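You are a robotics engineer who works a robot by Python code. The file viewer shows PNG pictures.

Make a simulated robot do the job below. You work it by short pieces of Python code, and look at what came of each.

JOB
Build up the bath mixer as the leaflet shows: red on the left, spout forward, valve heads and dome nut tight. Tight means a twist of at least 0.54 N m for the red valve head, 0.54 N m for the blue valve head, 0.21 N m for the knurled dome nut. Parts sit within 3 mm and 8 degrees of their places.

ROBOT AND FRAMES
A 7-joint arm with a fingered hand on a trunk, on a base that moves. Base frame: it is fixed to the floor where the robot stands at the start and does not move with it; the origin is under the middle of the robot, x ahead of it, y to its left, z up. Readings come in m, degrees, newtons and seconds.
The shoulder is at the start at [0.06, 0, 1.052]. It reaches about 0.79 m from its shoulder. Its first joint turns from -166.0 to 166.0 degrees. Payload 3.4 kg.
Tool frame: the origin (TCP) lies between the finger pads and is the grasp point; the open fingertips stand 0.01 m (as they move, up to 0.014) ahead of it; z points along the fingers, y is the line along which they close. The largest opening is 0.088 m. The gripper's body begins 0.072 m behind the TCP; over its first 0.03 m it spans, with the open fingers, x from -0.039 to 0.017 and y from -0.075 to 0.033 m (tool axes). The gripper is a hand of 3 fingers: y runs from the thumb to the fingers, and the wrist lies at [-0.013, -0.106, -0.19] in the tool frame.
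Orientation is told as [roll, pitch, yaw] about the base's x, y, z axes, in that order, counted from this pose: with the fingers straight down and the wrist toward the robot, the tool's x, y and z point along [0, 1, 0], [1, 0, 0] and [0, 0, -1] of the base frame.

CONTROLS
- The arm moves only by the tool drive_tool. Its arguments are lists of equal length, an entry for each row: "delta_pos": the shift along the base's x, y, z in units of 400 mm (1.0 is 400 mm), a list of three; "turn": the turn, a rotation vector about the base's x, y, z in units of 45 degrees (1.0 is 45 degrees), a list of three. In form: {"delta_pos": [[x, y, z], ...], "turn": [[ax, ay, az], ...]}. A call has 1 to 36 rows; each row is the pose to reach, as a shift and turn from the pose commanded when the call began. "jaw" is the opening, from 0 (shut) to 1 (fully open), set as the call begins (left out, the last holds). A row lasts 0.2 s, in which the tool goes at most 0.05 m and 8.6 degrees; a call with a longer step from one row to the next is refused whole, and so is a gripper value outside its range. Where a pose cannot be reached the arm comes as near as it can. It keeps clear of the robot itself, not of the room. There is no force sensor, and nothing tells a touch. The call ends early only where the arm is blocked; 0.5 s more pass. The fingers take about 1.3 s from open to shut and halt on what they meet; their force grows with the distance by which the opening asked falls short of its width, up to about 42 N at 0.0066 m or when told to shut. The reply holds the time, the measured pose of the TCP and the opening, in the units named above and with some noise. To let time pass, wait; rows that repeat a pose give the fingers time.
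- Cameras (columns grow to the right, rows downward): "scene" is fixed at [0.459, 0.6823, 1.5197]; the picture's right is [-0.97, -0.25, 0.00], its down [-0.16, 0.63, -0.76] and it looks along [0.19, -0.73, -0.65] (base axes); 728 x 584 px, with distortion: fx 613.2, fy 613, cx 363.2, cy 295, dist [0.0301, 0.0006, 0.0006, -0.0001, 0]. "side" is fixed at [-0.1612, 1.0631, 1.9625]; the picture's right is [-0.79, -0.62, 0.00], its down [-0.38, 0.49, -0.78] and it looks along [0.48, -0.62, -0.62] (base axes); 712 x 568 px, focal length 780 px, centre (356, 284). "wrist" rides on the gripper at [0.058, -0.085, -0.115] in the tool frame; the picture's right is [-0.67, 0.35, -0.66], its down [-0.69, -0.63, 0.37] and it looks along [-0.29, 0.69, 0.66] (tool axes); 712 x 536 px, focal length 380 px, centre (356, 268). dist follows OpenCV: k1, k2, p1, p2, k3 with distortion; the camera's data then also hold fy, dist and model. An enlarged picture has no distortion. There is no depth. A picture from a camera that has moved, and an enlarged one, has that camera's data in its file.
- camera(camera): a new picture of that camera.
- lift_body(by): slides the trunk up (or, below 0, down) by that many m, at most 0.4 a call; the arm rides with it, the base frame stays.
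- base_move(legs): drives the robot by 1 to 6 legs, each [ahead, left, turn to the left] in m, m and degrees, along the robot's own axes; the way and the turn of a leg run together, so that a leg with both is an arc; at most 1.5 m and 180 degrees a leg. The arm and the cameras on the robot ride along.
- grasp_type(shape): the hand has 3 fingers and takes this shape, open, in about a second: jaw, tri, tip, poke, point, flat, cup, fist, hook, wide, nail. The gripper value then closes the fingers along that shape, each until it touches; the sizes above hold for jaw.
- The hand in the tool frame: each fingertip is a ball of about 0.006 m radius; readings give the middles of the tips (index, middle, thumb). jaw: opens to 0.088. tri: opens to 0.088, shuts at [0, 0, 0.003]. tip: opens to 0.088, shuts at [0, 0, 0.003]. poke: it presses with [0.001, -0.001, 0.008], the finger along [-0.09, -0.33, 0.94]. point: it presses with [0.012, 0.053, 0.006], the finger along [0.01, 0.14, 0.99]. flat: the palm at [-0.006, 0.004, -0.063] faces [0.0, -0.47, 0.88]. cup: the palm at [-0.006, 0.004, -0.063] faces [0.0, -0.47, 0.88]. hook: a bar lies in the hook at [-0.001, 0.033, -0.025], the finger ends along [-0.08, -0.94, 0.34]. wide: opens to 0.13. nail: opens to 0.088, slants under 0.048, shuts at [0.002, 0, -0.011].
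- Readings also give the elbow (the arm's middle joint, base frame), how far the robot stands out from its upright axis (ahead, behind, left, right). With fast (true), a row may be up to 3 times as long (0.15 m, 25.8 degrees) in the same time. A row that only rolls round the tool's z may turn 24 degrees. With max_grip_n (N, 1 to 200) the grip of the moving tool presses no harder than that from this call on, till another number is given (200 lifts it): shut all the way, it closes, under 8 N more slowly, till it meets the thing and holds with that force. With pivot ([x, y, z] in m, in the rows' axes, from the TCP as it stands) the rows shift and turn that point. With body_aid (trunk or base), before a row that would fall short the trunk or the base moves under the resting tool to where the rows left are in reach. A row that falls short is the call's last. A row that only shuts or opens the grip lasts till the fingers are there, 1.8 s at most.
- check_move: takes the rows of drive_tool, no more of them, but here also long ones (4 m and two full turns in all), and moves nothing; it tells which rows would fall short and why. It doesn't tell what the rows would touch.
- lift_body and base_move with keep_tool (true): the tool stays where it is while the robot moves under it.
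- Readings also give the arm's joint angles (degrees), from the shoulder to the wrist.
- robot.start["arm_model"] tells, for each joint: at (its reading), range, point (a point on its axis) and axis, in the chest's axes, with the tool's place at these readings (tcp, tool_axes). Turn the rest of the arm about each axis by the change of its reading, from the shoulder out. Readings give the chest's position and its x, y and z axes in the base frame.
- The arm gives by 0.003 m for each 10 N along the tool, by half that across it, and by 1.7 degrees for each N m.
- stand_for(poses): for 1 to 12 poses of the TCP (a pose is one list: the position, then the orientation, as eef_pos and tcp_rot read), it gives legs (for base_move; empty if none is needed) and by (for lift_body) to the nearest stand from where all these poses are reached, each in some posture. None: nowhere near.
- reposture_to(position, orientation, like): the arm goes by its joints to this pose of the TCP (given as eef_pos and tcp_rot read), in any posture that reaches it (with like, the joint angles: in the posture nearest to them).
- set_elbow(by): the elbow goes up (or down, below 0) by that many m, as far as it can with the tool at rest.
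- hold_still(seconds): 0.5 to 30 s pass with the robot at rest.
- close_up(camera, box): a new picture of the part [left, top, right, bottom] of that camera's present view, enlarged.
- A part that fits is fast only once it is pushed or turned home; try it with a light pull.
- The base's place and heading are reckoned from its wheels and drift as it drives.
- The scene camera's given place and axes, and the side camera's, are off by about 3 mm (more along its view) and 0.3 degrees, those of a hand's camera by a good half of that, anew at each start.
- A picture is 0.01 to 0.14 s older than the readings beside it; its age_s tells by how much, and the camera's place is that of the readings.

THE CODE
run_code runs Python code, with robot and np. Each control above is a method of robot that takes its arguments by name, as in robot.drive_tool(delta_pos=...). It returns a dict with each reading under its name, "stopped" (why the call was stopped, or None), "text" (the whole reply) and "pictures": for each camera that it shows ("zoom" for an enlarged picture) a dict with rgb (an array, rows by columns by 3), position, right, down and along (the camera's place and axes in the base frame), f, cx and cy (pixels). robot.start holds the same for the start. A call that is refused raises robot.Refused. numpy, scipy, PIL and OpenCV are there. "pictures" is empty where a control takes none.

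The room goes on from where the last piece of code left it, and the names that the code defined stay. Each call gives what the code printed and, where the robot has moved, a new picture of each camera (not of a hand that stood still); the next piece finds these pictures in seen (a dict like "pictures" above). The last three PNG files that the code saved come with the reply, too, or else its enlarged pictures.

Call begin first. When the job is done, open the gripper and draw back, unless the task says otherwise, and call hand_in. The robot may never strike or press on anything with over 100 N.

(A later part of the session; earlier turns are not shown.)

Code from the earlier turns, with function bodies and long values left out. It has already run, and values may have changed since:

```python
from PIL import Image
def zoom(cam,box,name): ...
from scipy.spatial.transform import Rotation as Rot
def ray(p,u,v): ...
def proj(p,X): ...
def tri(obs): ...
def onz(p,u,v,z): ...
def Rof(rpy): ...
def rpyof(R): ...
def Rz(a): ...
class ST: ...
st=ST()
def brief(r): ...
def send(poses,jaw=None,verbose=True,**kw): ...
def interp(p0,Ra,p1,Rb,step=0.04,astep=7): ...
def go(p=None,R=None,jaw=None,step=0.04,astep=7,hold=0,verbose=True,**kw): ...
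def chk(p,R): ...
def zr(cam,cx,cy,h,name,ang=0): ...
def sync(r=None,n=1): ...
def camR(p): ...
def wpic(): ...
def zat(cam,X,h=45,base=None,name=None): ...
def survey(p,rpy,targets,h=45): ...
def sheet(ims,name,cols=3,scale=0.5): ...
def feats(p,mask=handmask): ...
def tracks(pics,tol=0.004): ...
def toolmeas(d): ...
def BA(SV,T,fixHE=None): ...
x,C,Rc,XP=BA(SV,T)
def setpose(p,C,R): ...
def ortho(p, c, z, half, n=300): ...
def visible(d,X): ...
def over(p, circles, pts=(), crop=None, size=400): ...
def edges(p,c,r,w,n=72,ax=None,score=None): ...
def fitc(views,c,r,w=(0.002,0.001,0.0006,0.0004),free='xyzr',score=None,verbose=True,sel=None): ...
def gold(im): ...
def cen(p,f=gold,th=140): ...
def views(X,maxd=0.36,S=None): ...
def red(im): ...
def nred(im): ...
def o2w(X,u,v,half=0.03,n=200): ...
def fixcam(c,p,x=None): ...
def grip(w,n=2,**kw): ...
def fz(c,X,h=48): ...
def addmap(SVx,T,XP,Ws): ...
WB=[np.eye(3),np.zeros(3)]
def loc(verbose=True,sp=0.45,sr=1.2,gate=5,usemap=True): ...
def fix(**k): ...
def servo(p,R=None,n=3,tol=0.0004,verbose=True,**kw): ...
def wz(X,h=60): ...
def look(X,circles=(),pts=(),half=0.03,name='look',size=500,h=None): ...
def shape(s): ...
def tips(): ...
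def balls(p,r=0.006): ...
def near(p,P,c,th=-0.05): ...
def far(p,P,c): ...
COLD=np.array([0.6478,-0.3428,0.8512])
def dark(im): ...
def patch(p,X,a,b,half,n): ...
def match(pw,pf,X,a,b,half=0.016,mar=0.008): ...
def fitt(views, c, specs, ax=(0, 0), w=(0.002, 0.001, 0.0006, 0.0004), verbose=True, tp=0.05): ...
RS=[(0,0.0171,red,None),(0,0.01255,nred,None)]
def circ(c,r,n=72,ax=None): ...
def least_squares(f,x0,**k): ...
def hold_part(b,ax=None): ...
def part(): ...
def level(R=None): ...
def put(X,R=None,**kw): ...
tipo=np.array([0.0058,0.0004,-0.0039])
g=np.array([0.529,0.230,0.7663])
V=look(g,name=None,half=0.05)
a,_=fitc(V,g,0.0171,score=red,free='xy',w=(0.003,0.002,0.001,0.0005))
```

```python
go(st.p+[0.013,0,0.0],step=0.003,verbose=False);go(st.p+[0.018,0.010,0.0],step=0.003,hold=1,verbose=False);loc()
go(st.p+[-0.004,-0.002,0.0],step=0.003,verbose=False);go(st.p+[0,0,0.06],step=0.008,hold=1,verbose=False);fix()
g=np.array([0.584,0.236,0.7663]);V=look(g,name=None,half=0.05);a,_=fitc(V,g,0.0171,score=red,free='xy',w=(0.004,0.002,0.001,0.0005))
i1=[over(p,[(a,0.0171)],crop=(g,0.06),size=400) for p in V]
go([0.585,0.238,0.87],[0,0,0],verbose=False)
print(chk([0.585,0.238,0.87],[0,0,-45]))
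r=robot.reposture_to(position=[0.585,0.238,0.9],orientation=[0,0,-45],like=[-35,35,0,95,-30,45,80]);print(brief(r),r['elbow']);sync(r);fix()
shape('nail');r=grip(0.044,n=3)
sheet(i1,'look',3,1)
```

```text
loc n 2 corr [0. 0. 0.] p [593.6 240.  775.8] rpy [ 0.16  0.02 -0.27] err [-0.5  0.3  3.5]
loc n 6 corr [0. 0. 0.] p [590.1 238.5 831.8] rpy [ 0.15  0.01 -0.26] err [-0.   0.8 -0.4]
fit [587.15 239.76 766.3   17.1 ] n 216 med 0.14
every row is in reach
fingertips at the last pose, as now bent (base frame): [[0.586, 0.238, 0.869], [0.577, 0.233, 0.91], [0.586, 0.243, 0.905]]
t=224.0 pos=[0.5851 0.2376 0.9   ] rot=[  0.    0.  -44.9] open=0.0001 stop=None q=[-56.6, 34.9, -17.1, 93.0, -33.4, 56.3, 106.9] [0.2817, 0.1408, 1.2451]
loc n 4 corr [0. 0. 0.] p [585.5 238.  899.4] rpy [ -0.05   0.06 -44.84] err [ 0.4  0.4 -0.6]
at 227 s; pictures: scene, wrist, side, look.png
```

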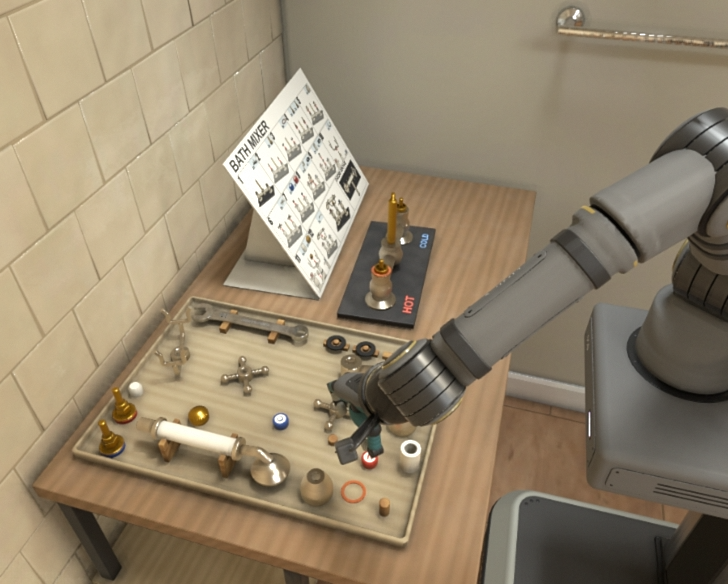

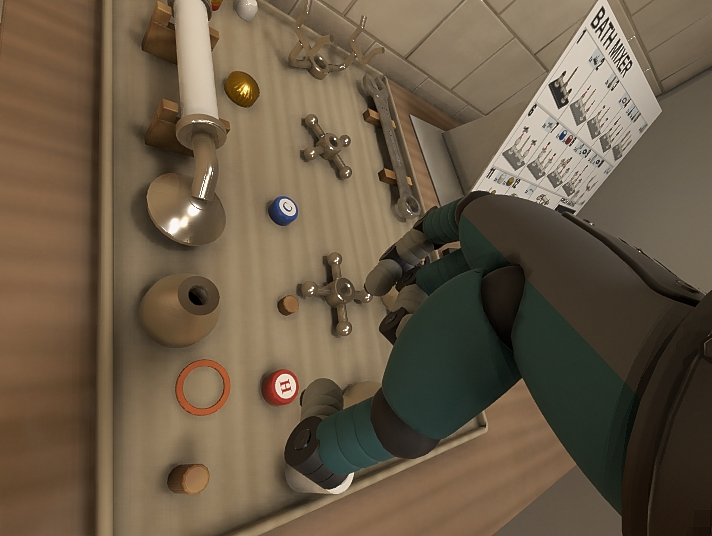

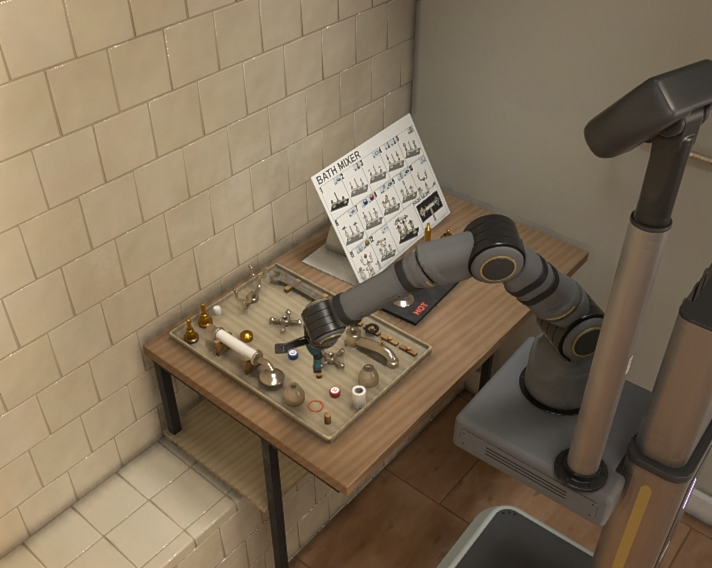

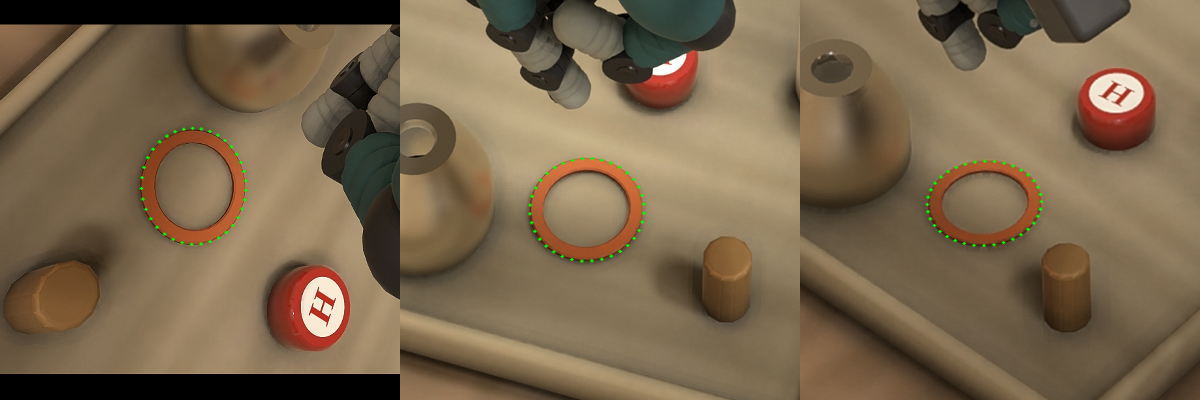

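```python
R2=a.copy();RN=Rof([0,0,-45])
servo([R2[0],R2[1],0.785],RN,step=0.025,n=1)
tgt=np.array([R2[0],R2[1],0.765])-RN@[0.001,0,0]
servo(tgt,RN,step=0.006,n=3,tol=0.0006)
a,_=fitc([wz(R2)],R2,0.0171,score=red,w=(0.002,0.001,0.0005),free='xy');print(st.mR.T@(a-st.mp))
d=st.mR.T@(a-st.mp)-[0.001,0,0];d[2]=0
r=go(np.r_[(st.p+st.R@d)[:2],0.7585],step=0.002,hold=1);loc()
r=send([(st.p+[0,0,0.0005],st.R)]*3,jaw=0,max_grip_n=5);print(r['fingertips'])
go(st.p+[0,0,0.024],step=0.008,hold=1);print(st.last['fingertips']);loc()
X=st.mp+[0,0,0.004];look(X,half=0.035,size=400)
```

```text
servo 0 [585.8 240.9 784.8] [ -0.09  -0.07 -44.89] open 0.044 q [-56.8, 51.5, -17.3, 90.6, -34.3, 45.1, 116.3]
servo 2 [585.9 238.8 764.5] [  0.33  -0.34 -44.9 ] open 0.044 q [-57.3, 54.4, -18.0, 90.3, -34.7, 42.8, 118.5]
fit [586.2  240.82 766.3   17.1 ] n 68 med 0.13
[ 0.0017 -0.0012 -0.0018]
t=231.5 pos=[0.5857 0.2394 0.762 ] rot=[  0.4  -0.4 -45. ] open=0.0438 stop=None q=[-57.4, 55.3, -17.9, 89.6, -34.6, 42.8, 118.7]
loc n 0 corr [0. 0. 0.] p [585.9 240.8 761.6] rpy [  0.33  -0.38 -44.96] err [0.4 0.7 3.1]
t=232.7 pos=[0.5856 0.2398 0.762 ] rot=[  0.4  -0.5 -44.9] open=0.0284 stop=None q=[-57.5, 55.3, -18.0, 89.6, -34.7, 42.8, 118.9]
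[[0.0009, 0.0186, -0.0095], [-0.0082, -0.0038, -0.04], [0.001, -0.0225, -0.0108]]
t=233.8 pos=[0.5865 0.2407 0.7844] rot=[  0.3  -0.5 -44.8] open=0.0278 stop=None q=[-57.6, 51.5, -18.1, 91.3, -34.4, 44.4, 117.1]
[[0.002, 0.0201, -0.0102], [-0.0082, -0.0028, -0.047], [0.0018, -0.0215, -0.0115]]
loc n 1 corr [0. 0. 0.] p [586.3 240.2 783.6] rpy [  0.28  -0.47 -44.82] err [0.8 0.1 0.6]
at 234 s; pictures: scene, wrist, side, look.png
```

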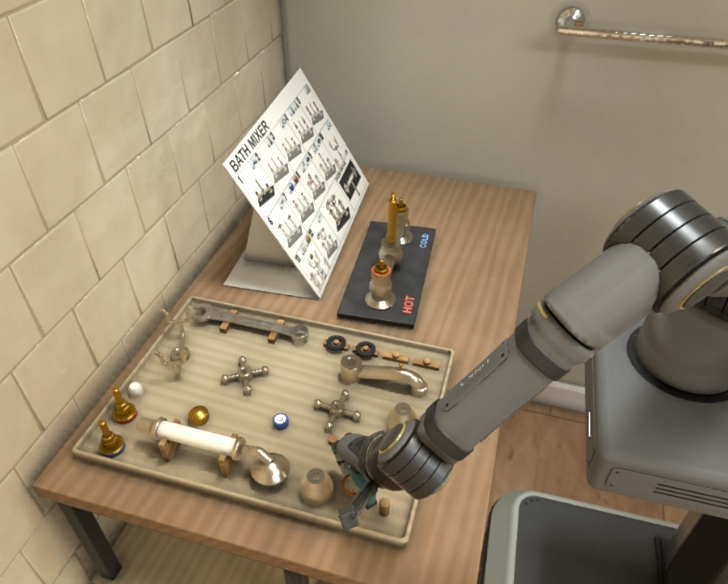

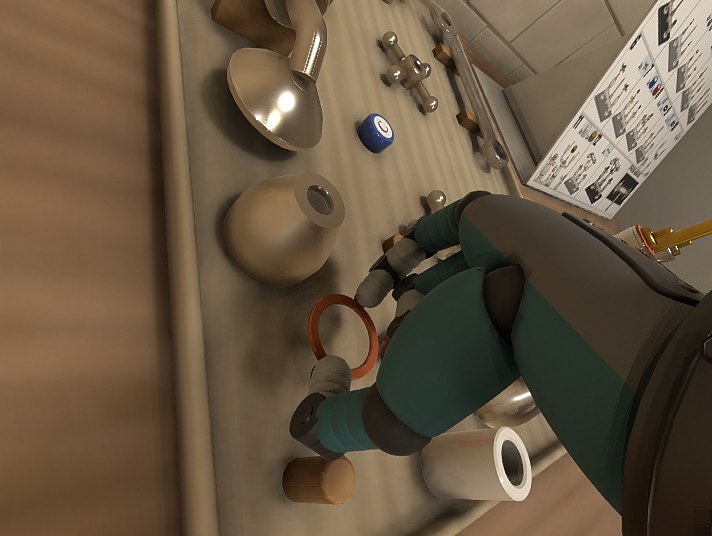

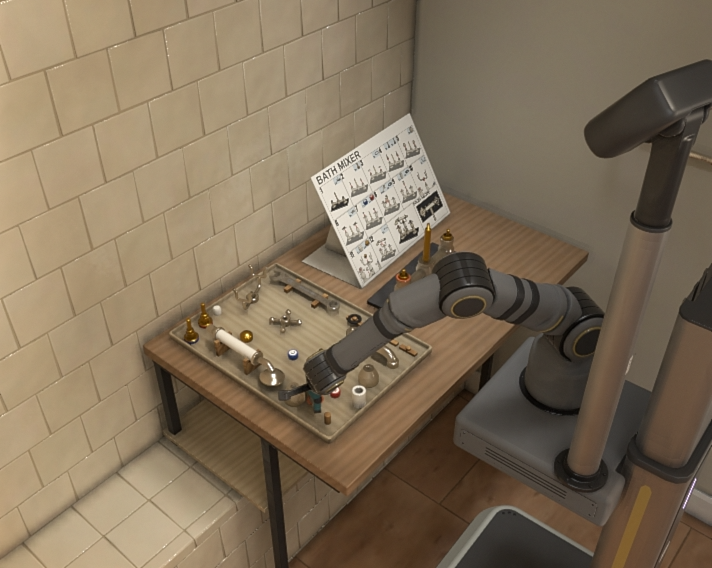

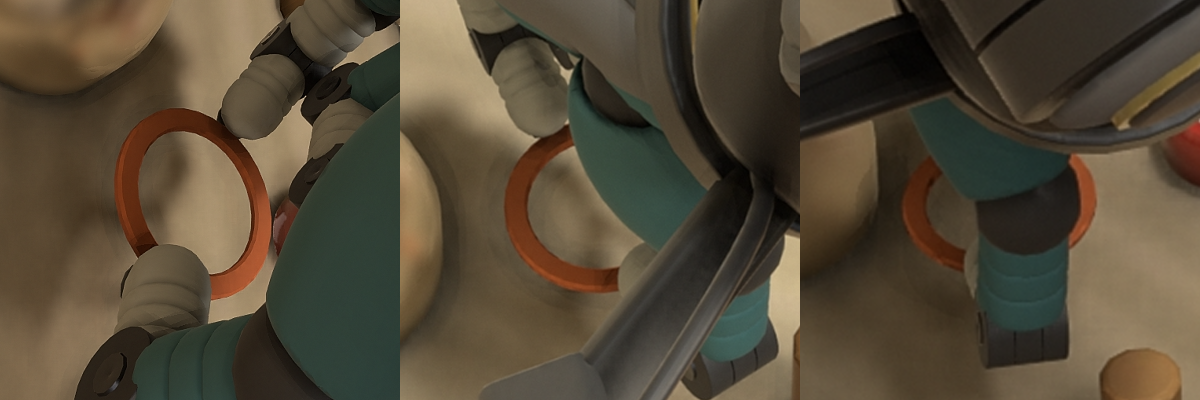

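```python
go(st.p+[0,0,0.12],step=0.02,verbose=False);go([0.56,0.0,0.93],[0,0,-15],step=0.025,astep=4,verbose=False);go([0.555,-0.33,0.93],[0,0,0],step=0.025,astep=4,verbose=False);go([COLD[0],COLD[1],0.91],[0,0,0],step=0.025);print(st.last['elbow'])
servo([COLD[0]+0.001,COLD[1]-0.0005,0.875],[0,0,0],step=0.01,n=1)
g=st.mp+[-0.001,0.0,0.0035];V=look(g,name=None,half=0.035)
b,ax=fitt(V,g,RS,ax=(0,4),w=(0.002,0.0015,0.001,0.0006,0.0004),tp=0.02)
i1=[over(p,[(b,0.0171,ax),(b,0.01255,ax)],crop=(b,0.027),size=400) for p in V]
hold_part(b,ax);RL=level()
put(COLD+[0,0,0.022],RL,n=1,step=0.01,astep=3)
put(COLD+[0,0,0.0035],RL,step=0.005,n=2)
g,ga=part();V=look(g,name=None,half=0.025)
b,ax=fitt(V,g,RS,w=(0.001,0.0006,0.0004),tp=0.02)
sheet(i1+[over(p,[(b,0.0171,ax),(b,0.01255,ax),(COLD,0.0108)],crop=(b,0.027),size=400) for p in V],'look',3,1)
```

```text
t=243.2 pos=[ 0.648  -0.3438  0.9116] rot=[-0.2  0.1 -0.1] open=0.0279 stop=None q=[19.9, 54.4, -42.3, 68.6, 74.5, 56.9, -80.0]
[0.3852, -0.0963, 1.1824]
servo 0 [ 649.4 -343.5  875.5] [-0.33  0.18 -0.05] open 0.0271 q [21.0, 57.1, -39.4, 69.5, 77.0, 53.5, -83.8]
fitt [ 648.4  -342.69  879.61   -0.59    5.71] n 355 med 0.102
servo 0 [ 648.2 -343.2  869.4] [5.71 0.88 0.01] open 0.0271 q [25.2, 60.9, -38.1, 62.8, 76.2, 59.7, -78.5]
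servo 1 [ 648.7 -342.9  850.4] [ 5.34  0.66 -0.04] open 0.0271 q [25.5, 62.4, -36.8, 63.5, 77.3, 57.5, -80.8]
fitt [ 647.88 -342.61  854.28   -0.84    1.13] n 318 med 0.105
at 247 s; pictures: scene, wrist, side, look.png
```

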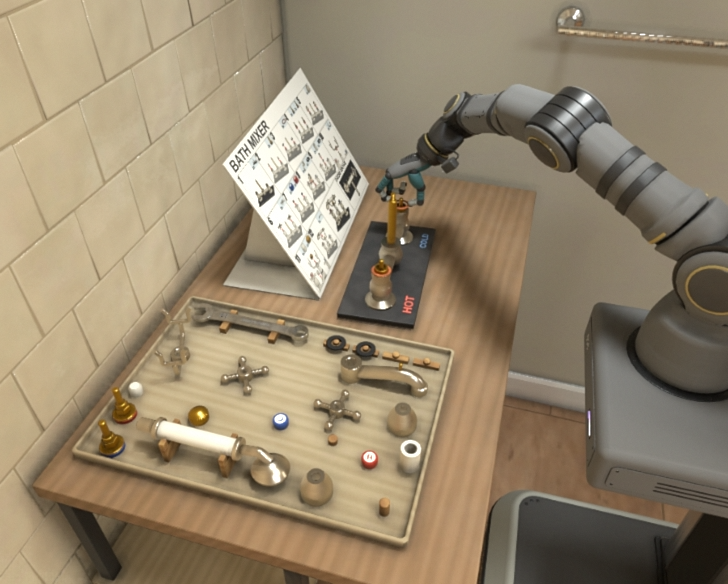

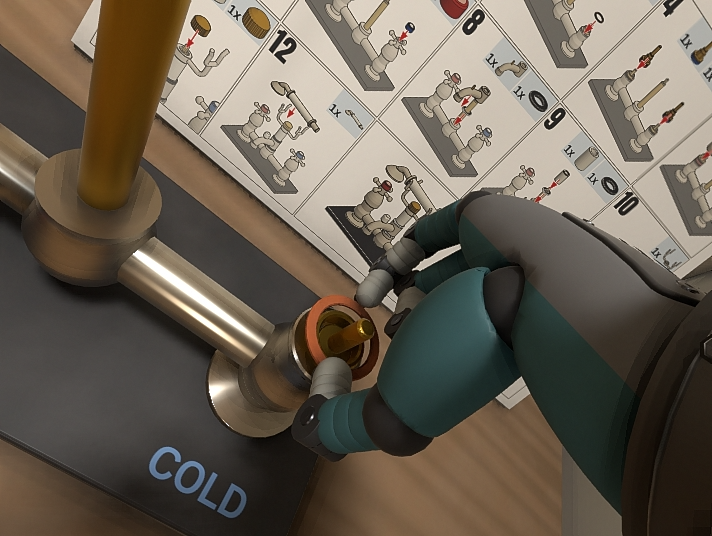

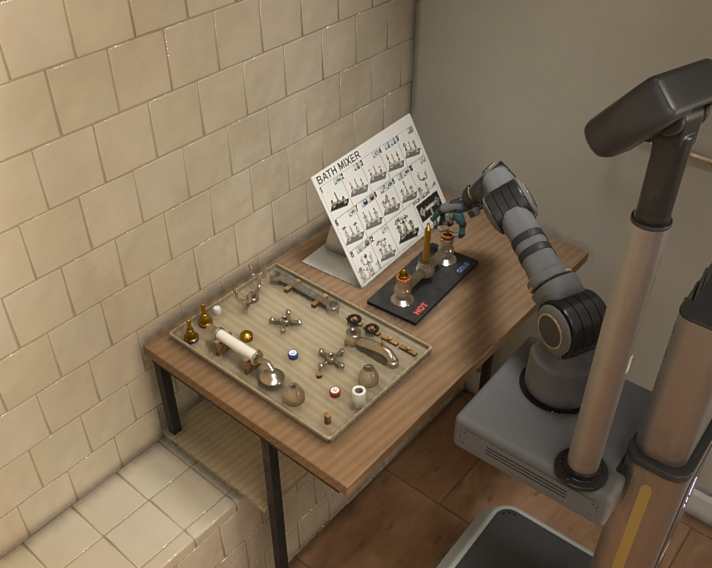

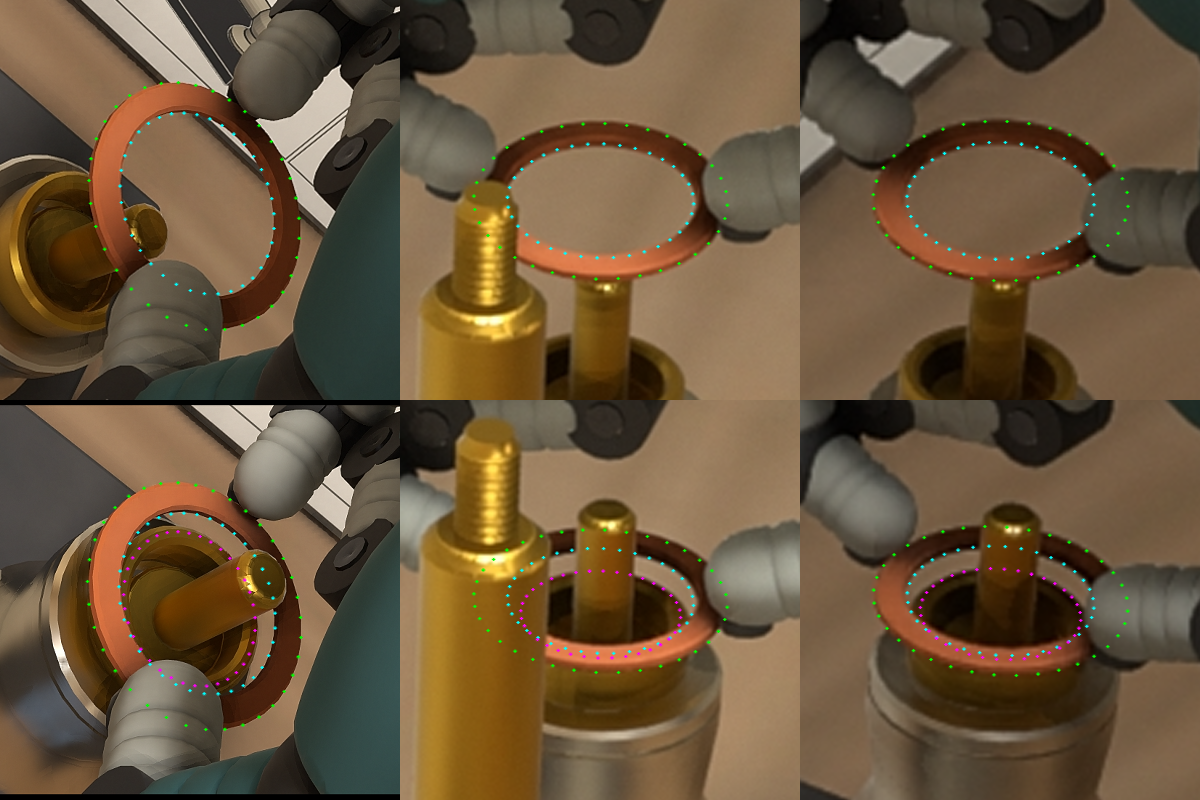

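```python
hold_part(b,ax)
go(st.p-[0,0,0.007],step=0.0015,hold=1);loc()
g,ga=part();V=look(g,name=None,half=0.025)
b,ax=fitt(V,g,RS[:1],w=(0.001,0.0006,0.0004),tp=0.02);print(g)
i1=[over(p,[(b,0.0171,ax)],crop=(b,0.027),size=400) for p in V]
if b[2]<0.849 and ax[2]>0.99:
    grip(0.046,n=3);go(st.p+[0,0,0.06],step=0.01,hold=1);fix()
    g=np.array([COLD[0],COLD[1],0.845]);V=look(g,name=None,half=0.025)
    b,ax=fitt(V,g,RS[:1],w=(0.001,0.0006,0.0004),tp=0.02)
    i1+=[over(p,[(b,0.0171,ax)],crop=(b,0.027),size=400) for p in V]
sheet(i1,'look',3,1)
```

```text
t=248.3 pos=[ 0.6509 -0.3433  0.8457] rot=[5.3 0.6 0. ] open=0.0271 stop=None q=[25.7, 63.0, -36.4, 63.1, 77.6, 57.1, -81.1]
loc n 97 corr [-0.7 -0.5 -0. ] p [ 649.5 -342.7  845.1] rpy [ 5.36  0.68 -0.04] err [0.8 0.2 1.7]
fitt [ 648.74 -342.47  848.84   -1.36    1.89] n 158 med 0.09
[ 0.6487 -0.3424  0.849 ]
t=251.8 pos=[ 0.6495 -0.3436  0.9045] rot=[5.3 0.6 0. ] open=0.0443 stop=None q=[23.9, 58.0, -40.8, 62.2, 74.8, 62.4, -75.6]
loc n 170 corr [ 0.2  0.3 -0. ] p [ 649.4 -343.   904.2] rpy [ 5.35  0.67 -0.04] err [ 0.8 -0.1  0.8]
fitt [ 648.19 -342.25  844.57   -1.12    1.12] n 174 med 0.044
at 252 s; pictures: scene, wrist, side, look.png
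```

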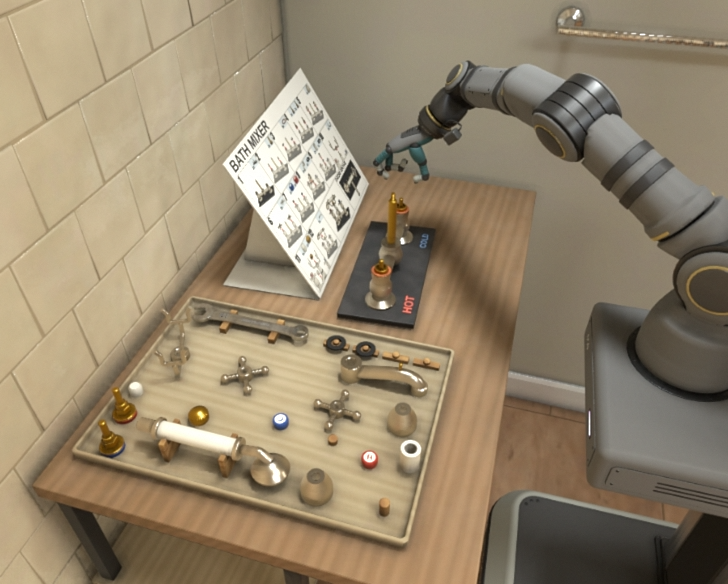

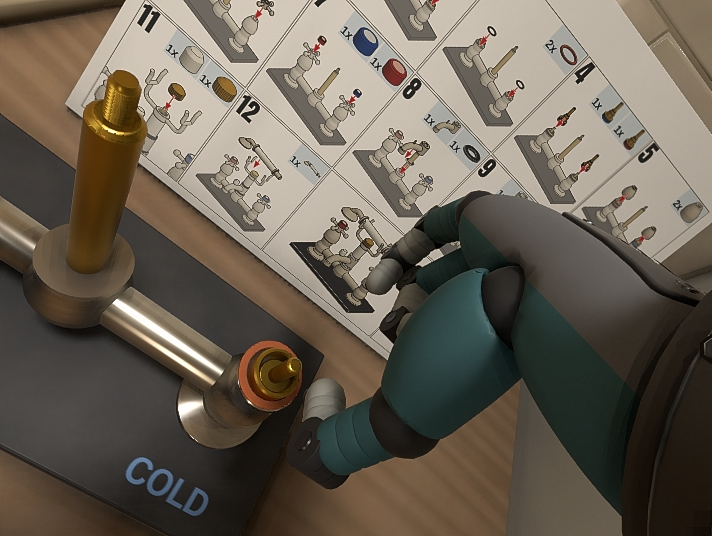

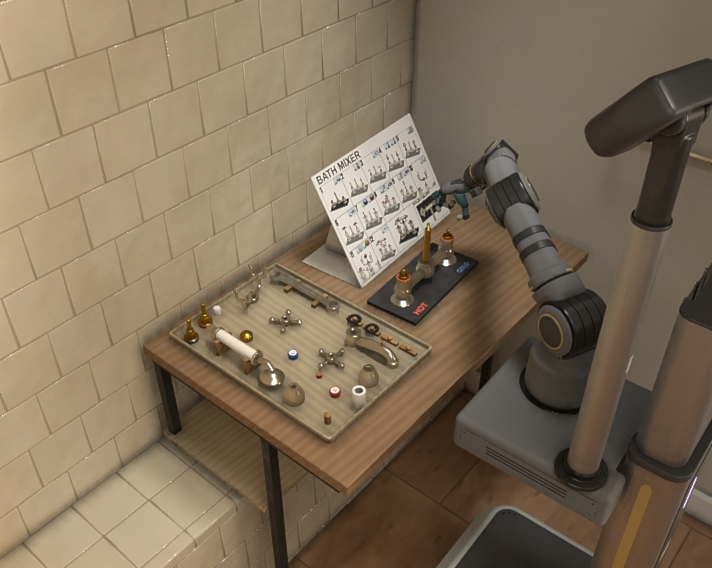

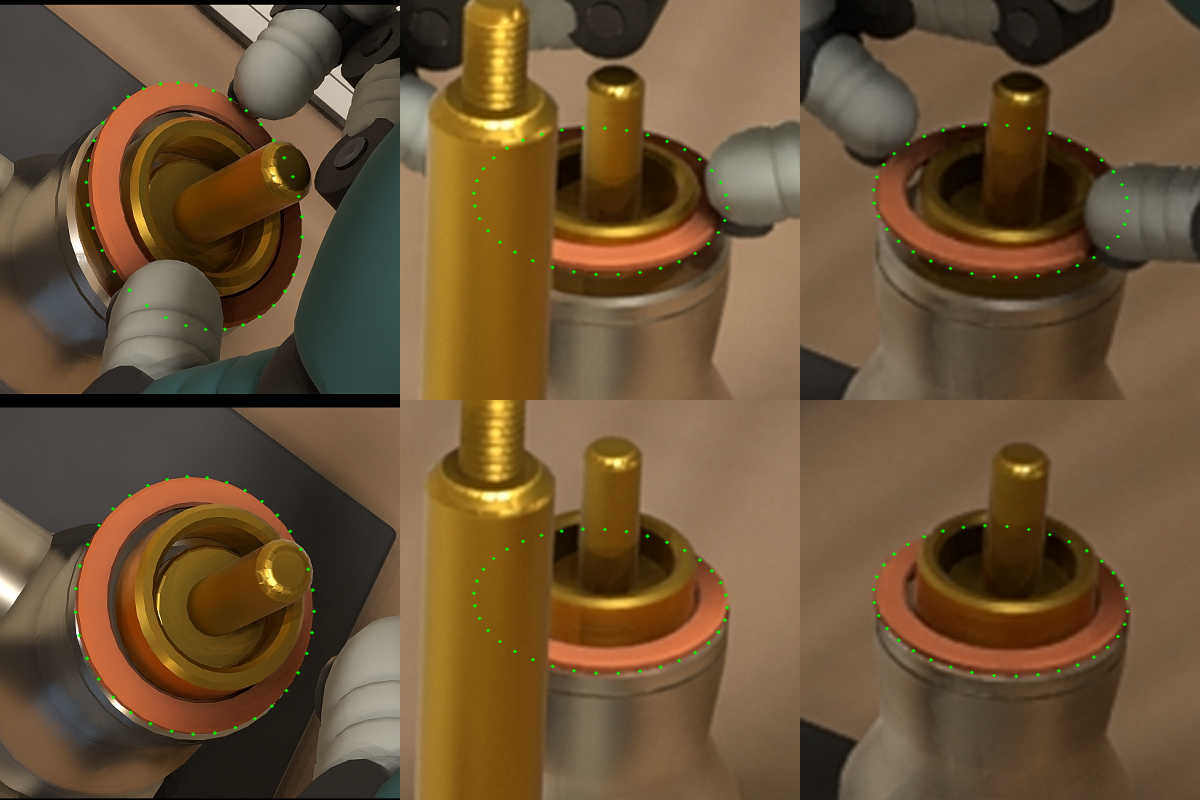

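```python
go([0.6,-0.34,1.0],[0,0,0],verbose=False);go([0.5,-0.15,1.05],[0,0,0],verbose=False);shape('tri')
r=robot.lift_body(by=0.06);print(r['text']);sync(r);fix()
g=np.array([0.3,0.15,0.87])
V=[fz('scene',g,80),fz('side',g,70)]
sheet([over(p,[],[g]) for p in V],'look',2,1)
```

```text
time_s: 257.1
eef_pos: [0.4985, -0.1498, 1.1117]
tcp_rot: [-0.1, 0.0, -0.1]
opening: 0.0831
shape: tri
fingertips: [[0.0071, 0.0494, 0.0022], [-0.0073, 0.0503, 0.0029], [0.0007, -0.05, 0.0014]]
joint angles: [-12.1, -21.2, -41.0, 124.5, 6.6, 39.4, -34.9]
elbow: [0.1129, -0.04, 1.3643]
trunk travel left (down, up): [-0.586, 0.004]
robot x, y, heading: [0.1205, -0.0006, 0.1]
stands out: [0.444, 0.255, 0.239, 0.239]
chest position: [0.1176, 0.0015, 1.1113]
chest axes: [[1.0, -0.0019, 0.0007], [0.0019, 1.0, -0.0003], [-0.0007, 0.0003, 1.0]]
loc n 100 corr [ 0.3  0.  -0.5] p [ 499.  -149.4 1110.4] rpy [-0.1   0.13 -0.1 ] err [ 0.5  0.4 -1.3]
at 257 s; pictures: scene, wrist, side, look.png
```

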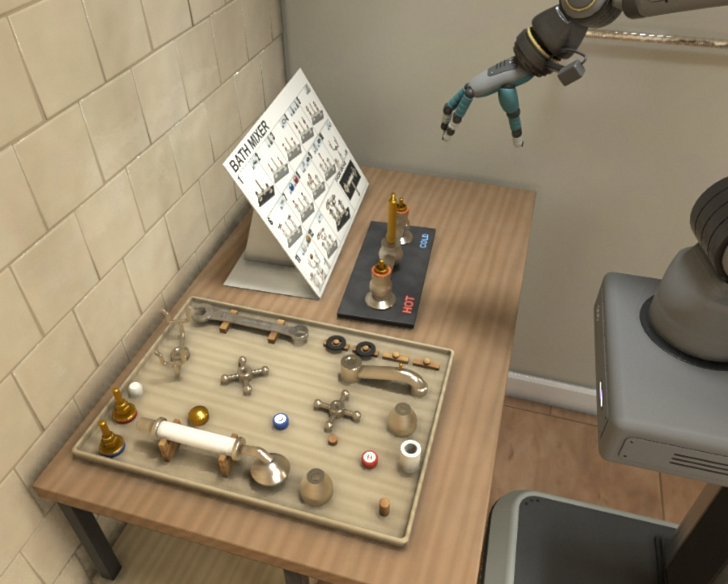

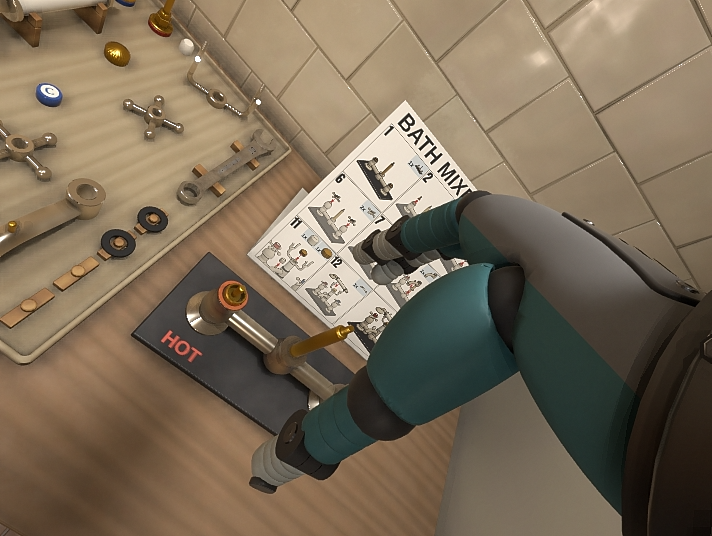

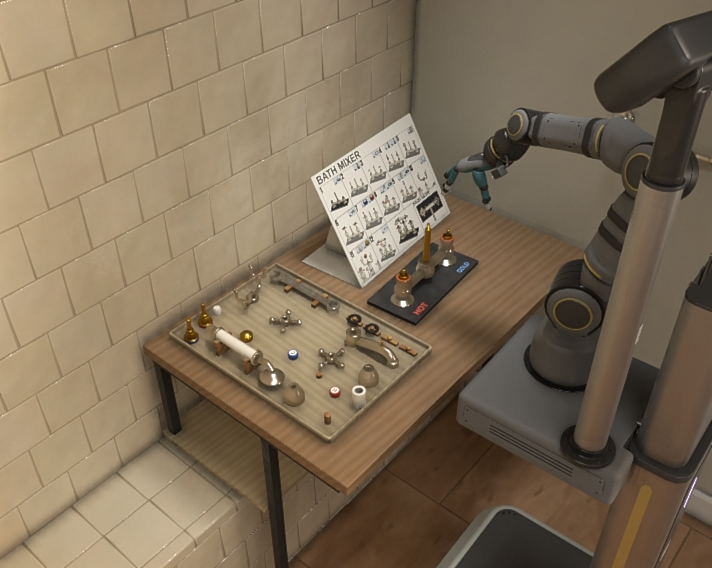

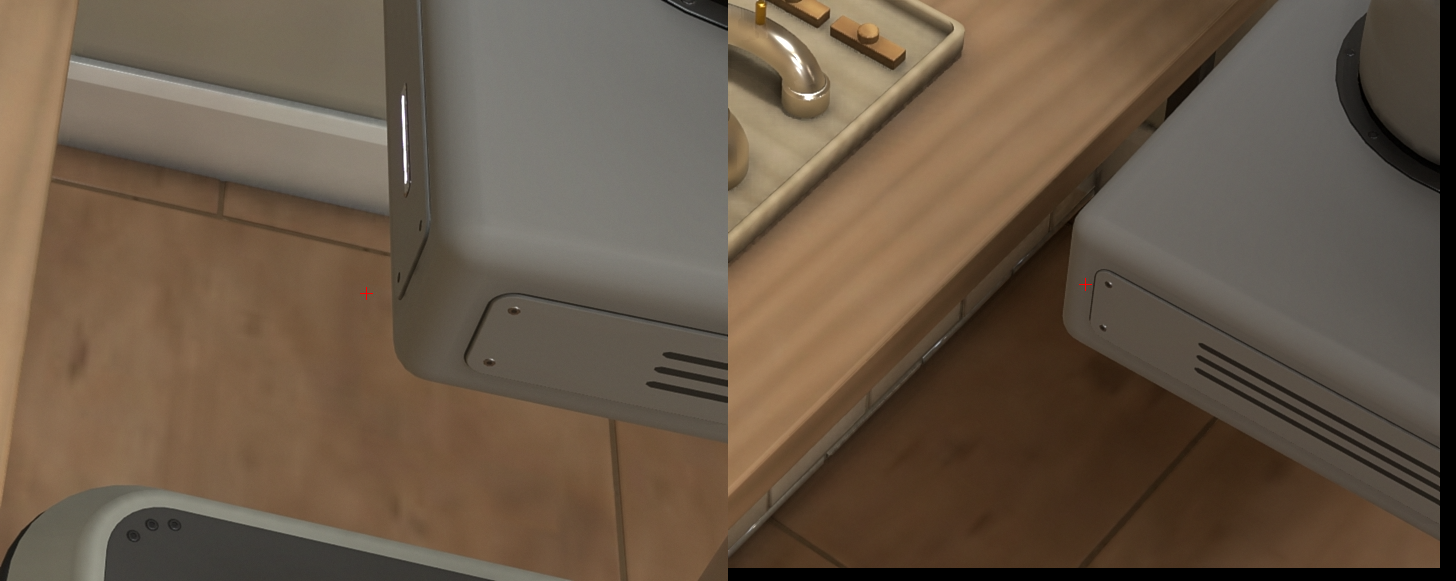

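```python
s1_,e=tri([(V[0],514,311),(V[1],1109-728,285)]);print(s1_,e)
s2_,e=tri([(V[0],489,362),(V[1],1103-728,327)]);print(s2_,e)
o,d=ray(V[1],1200-728,412);print('lower edge',o+d*(s2_[1]-0.004-o[1])/d[1])
o,d=ray(V[0],500,395);print('lower edge',o+d*(s2_[1]-0.004-o[1])/d[1])
print('front',tri([(V[0],398,277),(V[0],398,277)]) if 0 else '',onz(V[0],398,277,s2_[2]))
sd_=fixcam('side',seen['side']);sc_=fixcam('scene',seen['scene'])
print('table edge',onz(V[0],30,330,0.76),onz(V[1],950-728,275,0.76))
print('ledge foot',onz(V[1],830-728,458,0),onz(V[1],1020-728,268,0),'base front',onz(V[0],20,540,0.15))
print(robot.stand_for(poses=[[0.95,0.255,0.79,0,0,0],[0.974,0.146,0.78,0,0,0],[0.648,-0.343,0.87,0,0,0],[0.648,-0.343,0.87,0,0,-120]])['text'])
Image.fromarray(np.zeros((8,8,3),np.uint8)).save('look.png')
```

```text
[0.2683 0.1899 0.9247] [0.0, 0.0]
[0.2686 0.19   0.8973] [0.0002, 0.0002]
lower edge [0.2184 0.186  0.8731]
lower edge [0.2593 0.186  0.876 ]
front  [0.2962 0.1628 0.8973]
table edge [0.4037 0.1126 0.76  ] [0.404  0.0952 0.76  ]
ledge foot [ 0.728 -0.298  0.   ] [ 0.7203 -0.5594  0.    ] base front [ 0.3492 -0.1724  0.15  ]
legs: [[0.3, 0.0, 0.0]]
by: 0.0
at 257 s; pictures: scene, wrist, side, look.png
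```

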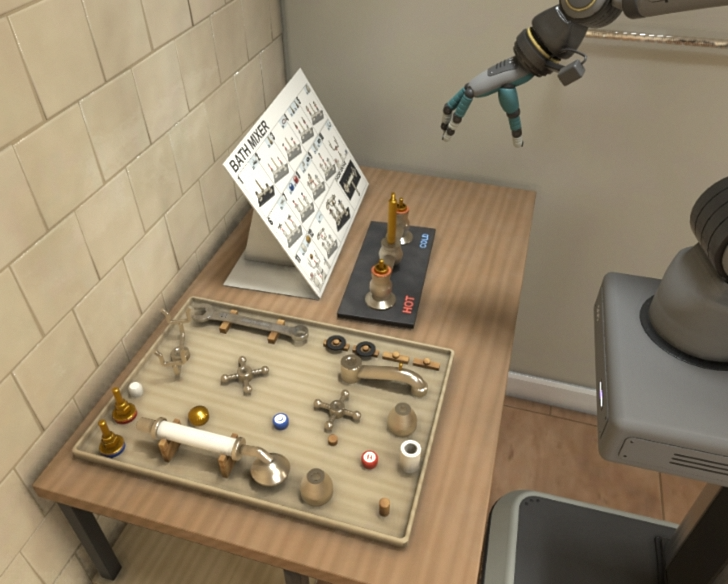

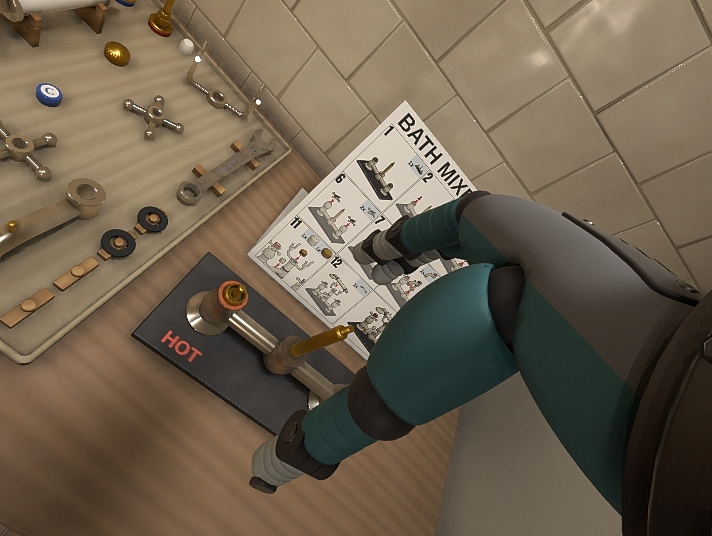

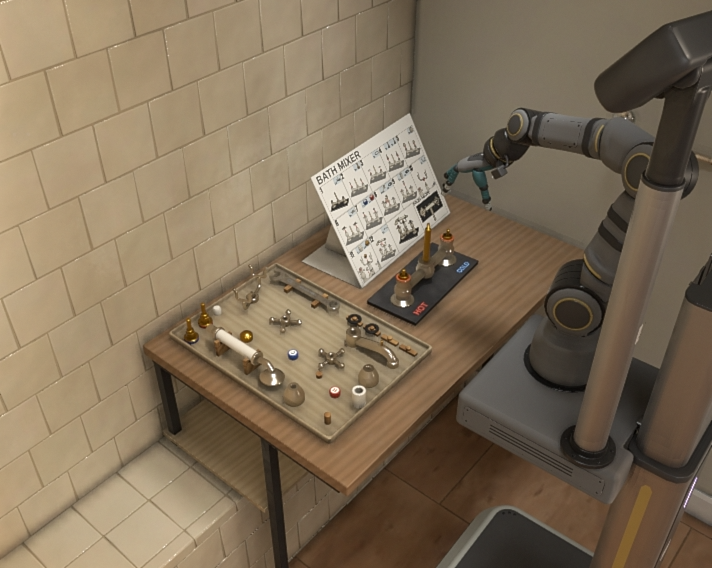

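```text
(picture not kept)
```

```python
r=robot.base_move(legs=[[0.19,0.02,0]]);print(r['text']);sync(r)
def reloc(poses):
    # find the planar drift of the reckoned frame from sightings of the map
    A=[];B=[];Ya=[]
    for p,rpy in poses:
        go(p,rpy,hold=1,verbose=False);loc(sp=6,sr=12,gate=25,verbose=False);p_,R_=loc(sp=6,sr=12,gate=25)
        A.append(st.raw[0]);B.append(p_);Ya.append(Rot.from_matrix(R_@st.raw[1].T).as_rotvec(degrees=True))
    print(np.array(Ya));R=Rz(np.mean(Ya,0)[2]);D=np.array(B)-np.array(A)@R.T;print(D*1000)
    WB[0]=R;WB[1]=D.mean(0);fix()
reloc([([0.68,-0.2,1.03],[0,0,0]),([0.66,-0.3,1.02],[0,0,0]),([0.66,-0.25,1.02],[0,0,-30]),([0.68,-0.16,1.0],[0,0,-30])])
```

```text
time_s: 258.8
eef_pos: [0.6868, -0.1286, 1.1108]
tcp_rot: [-0.1, 0.0, 0.0]
opening: 0.0831
shape: tri
fingertips: [[0.0071, 0.0494, 0.0022], [-0.0073, 0.0503, 0.0029], [0.0007, -0.05, 0.0014]]
joint angles: [-12.1, -21.2, -41.0, 124.5, 6.6, 39.5, -34.9]
elbow: [0.3061, -0.0165, 1.3637]
trunk travel left (down, up): [-0.584, 0.006]
robot x, y, heading: [0.3071, 0.018, -0.2]
stands out: [0.443, 0.262, 0.252, 0.253]
chest position: [0.3081, 0.0207, 1.1116]
chest axes: [[1.0, -0.0001, 0.0017], [0.0001, 1.0, -0.0002], [-0.0017, 0.0002, 1.0]]
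loc n 172 corr [-1.8 -0.1  0.2] p [ 680.5 -202.1 1030. ] rpy [0.1  0.02 0.01] err [ 0.5 -2.1 -0. ]
loc n 298 corr [-0.5 -1.  -0.1] p [ 662.9 -299.6 1020. ] rpy [0.17 0.16 0.07] err [2.9 0.4 0. ]
loc n 299 corr [-1.9 -0.5 -0. ] p [ 661.1 -250.8 1020.4] rpy [  0.03   0.07 -30.34] err [ 1.1 -0.8  0.4]
loc n 186 corr [-1.  -0.9  0.5] p [ 682.5 -160.8 1001. ] rpy [  0.01   0.04 -30.18] err [ 2.5 -0.8  1. ]
[[-0.0128 -0.0864 -0.1091]
 [-0.0025  0.0269 -0.0501]
 [-0.0082  0.0483 -0.1195]
 [ 0.1118 -0.0538 -0.1015]]
[[-1.4417  1.0388  0.2419]
 [-0.0327  0.0696 -0.1325]
 [-1.4932  0.5645 -0.0177]
 [-0.6948  0.2478  0.531 ]]
loc n 181 corr [ 0.3 -0.1  0.4] p [ 682.5 -160.7 1001. ] rpy [ -0.01   0.04 -30.2 ] err [ 2.5 -0.7  1. ]
at 264 s; pictures: scene, wrist, side
```

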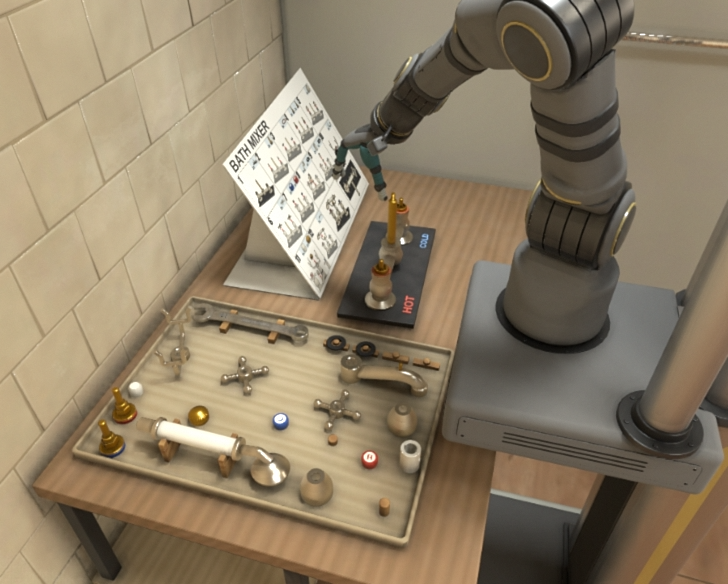

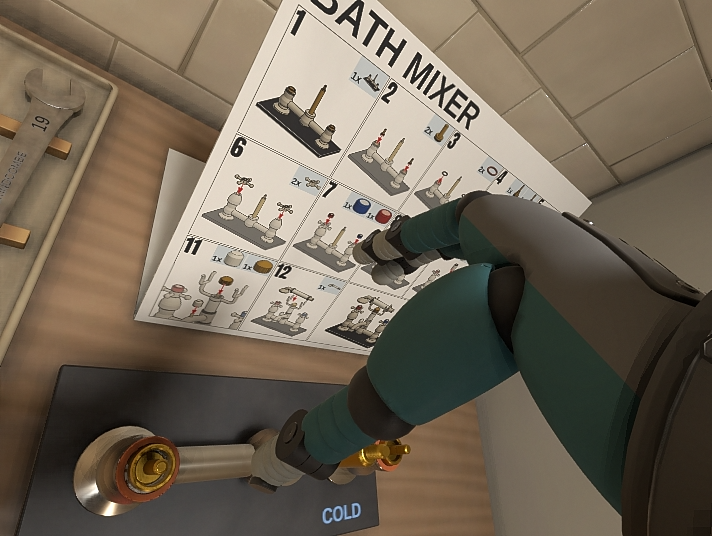

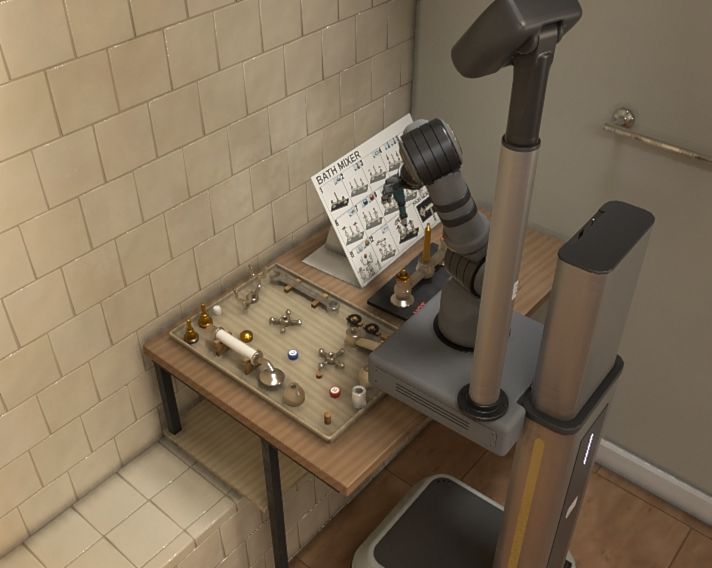

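```python
Wl=XP[(XP[:,0]>0.99)&(XP[:,2]>0.8)];print(len(Wl),np.percentile(Wl[:,0],[10,50,90]))
grip(0.045)
SB=[]
def surv(p,rpy,targets,h=50):
    t=chk(p,rpy)
    if not t.startswith('every'): print(p,rpy,t[:200]);return
    r=go(p,rpy,hold=1,verbose=False);fix(verbose=False);print(r['joint angles'],r['elbow'])
    d=dict(W=st.W,Z={})
    for k,X in targets.items():
        if visible(d,X): d['Z'][k]=wz(X,h)
    SB.append(d)
TG=dict(rh=[0.962,0.197,0.79],bh=[0.95,0.255,0.79],knob=[0.97,0.15,0.775],nut=[0.852,0.17,0.775],cr=[0.935,0.066,0.775])
go([0.72,0.0,1.03],[0,0,0],verbose=False)
for p,rpy in [([0.85,0.0,0.93],[0,0,-10]),([0.9,0.1,0.92],[0,0,0]),([0.92,0.17,0.90],[0,0,0]),([0.93,0.22,0.89],[0,0,30]),([0.9,0.22,0.90],[0,-10,60]),([0.91,0.15,0.90],[0,0,45]),([0.9,0.22,0.90],[0,-15,-15])]:
    surv(p,rpy,TG)
sheet([d['W']['rgb'] for d in SB],'s1',4,0.5)
sheet([d['Z'][k]['rgb'] for k in('rh','bh') for d in SB if k in d['Z']][:12],'s2',4,0.55)
```

```text
44 [1.0056 1.0295 1.0583]
[-50.9, 47.4, -63.9, 112.6, 91.7, 28.4, -59.9] [0.5164, 0.1602, 1.2755]
[-51.7, 56.0, -58.7, 96.0, 84.8, 30.2, -47.4] [0.5291, 0.177, 1.2415]
[-56.3, 64.7, -59.8, 85.5, 78.1, 30.5, -28.7] [0.5277, 0.2063, 1.2054]
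[-44.7, 64.5, -47.8, 74.3, 86.8, 38.4, -64.6] [0.5566, 0.1753, 1.2058]
[-34.8, 58.5, -38.6, 80.1, 98.1, 56.0, -108.3] [0.5737, 0.1374, 1.2263]
[-35.0, 57.9, -44.6, 81.1, 88.7, 50.8, -90.7] [0.5726, 0.1343, 1.2292]
[-54.8, 52.2, -31.9, 91.2, 117.9, -18.7, -67.4] [0.5102, 0.1935, 1.2515]
at 279 s; pictures: scene, wrist, side, s1.png, s2.png
```

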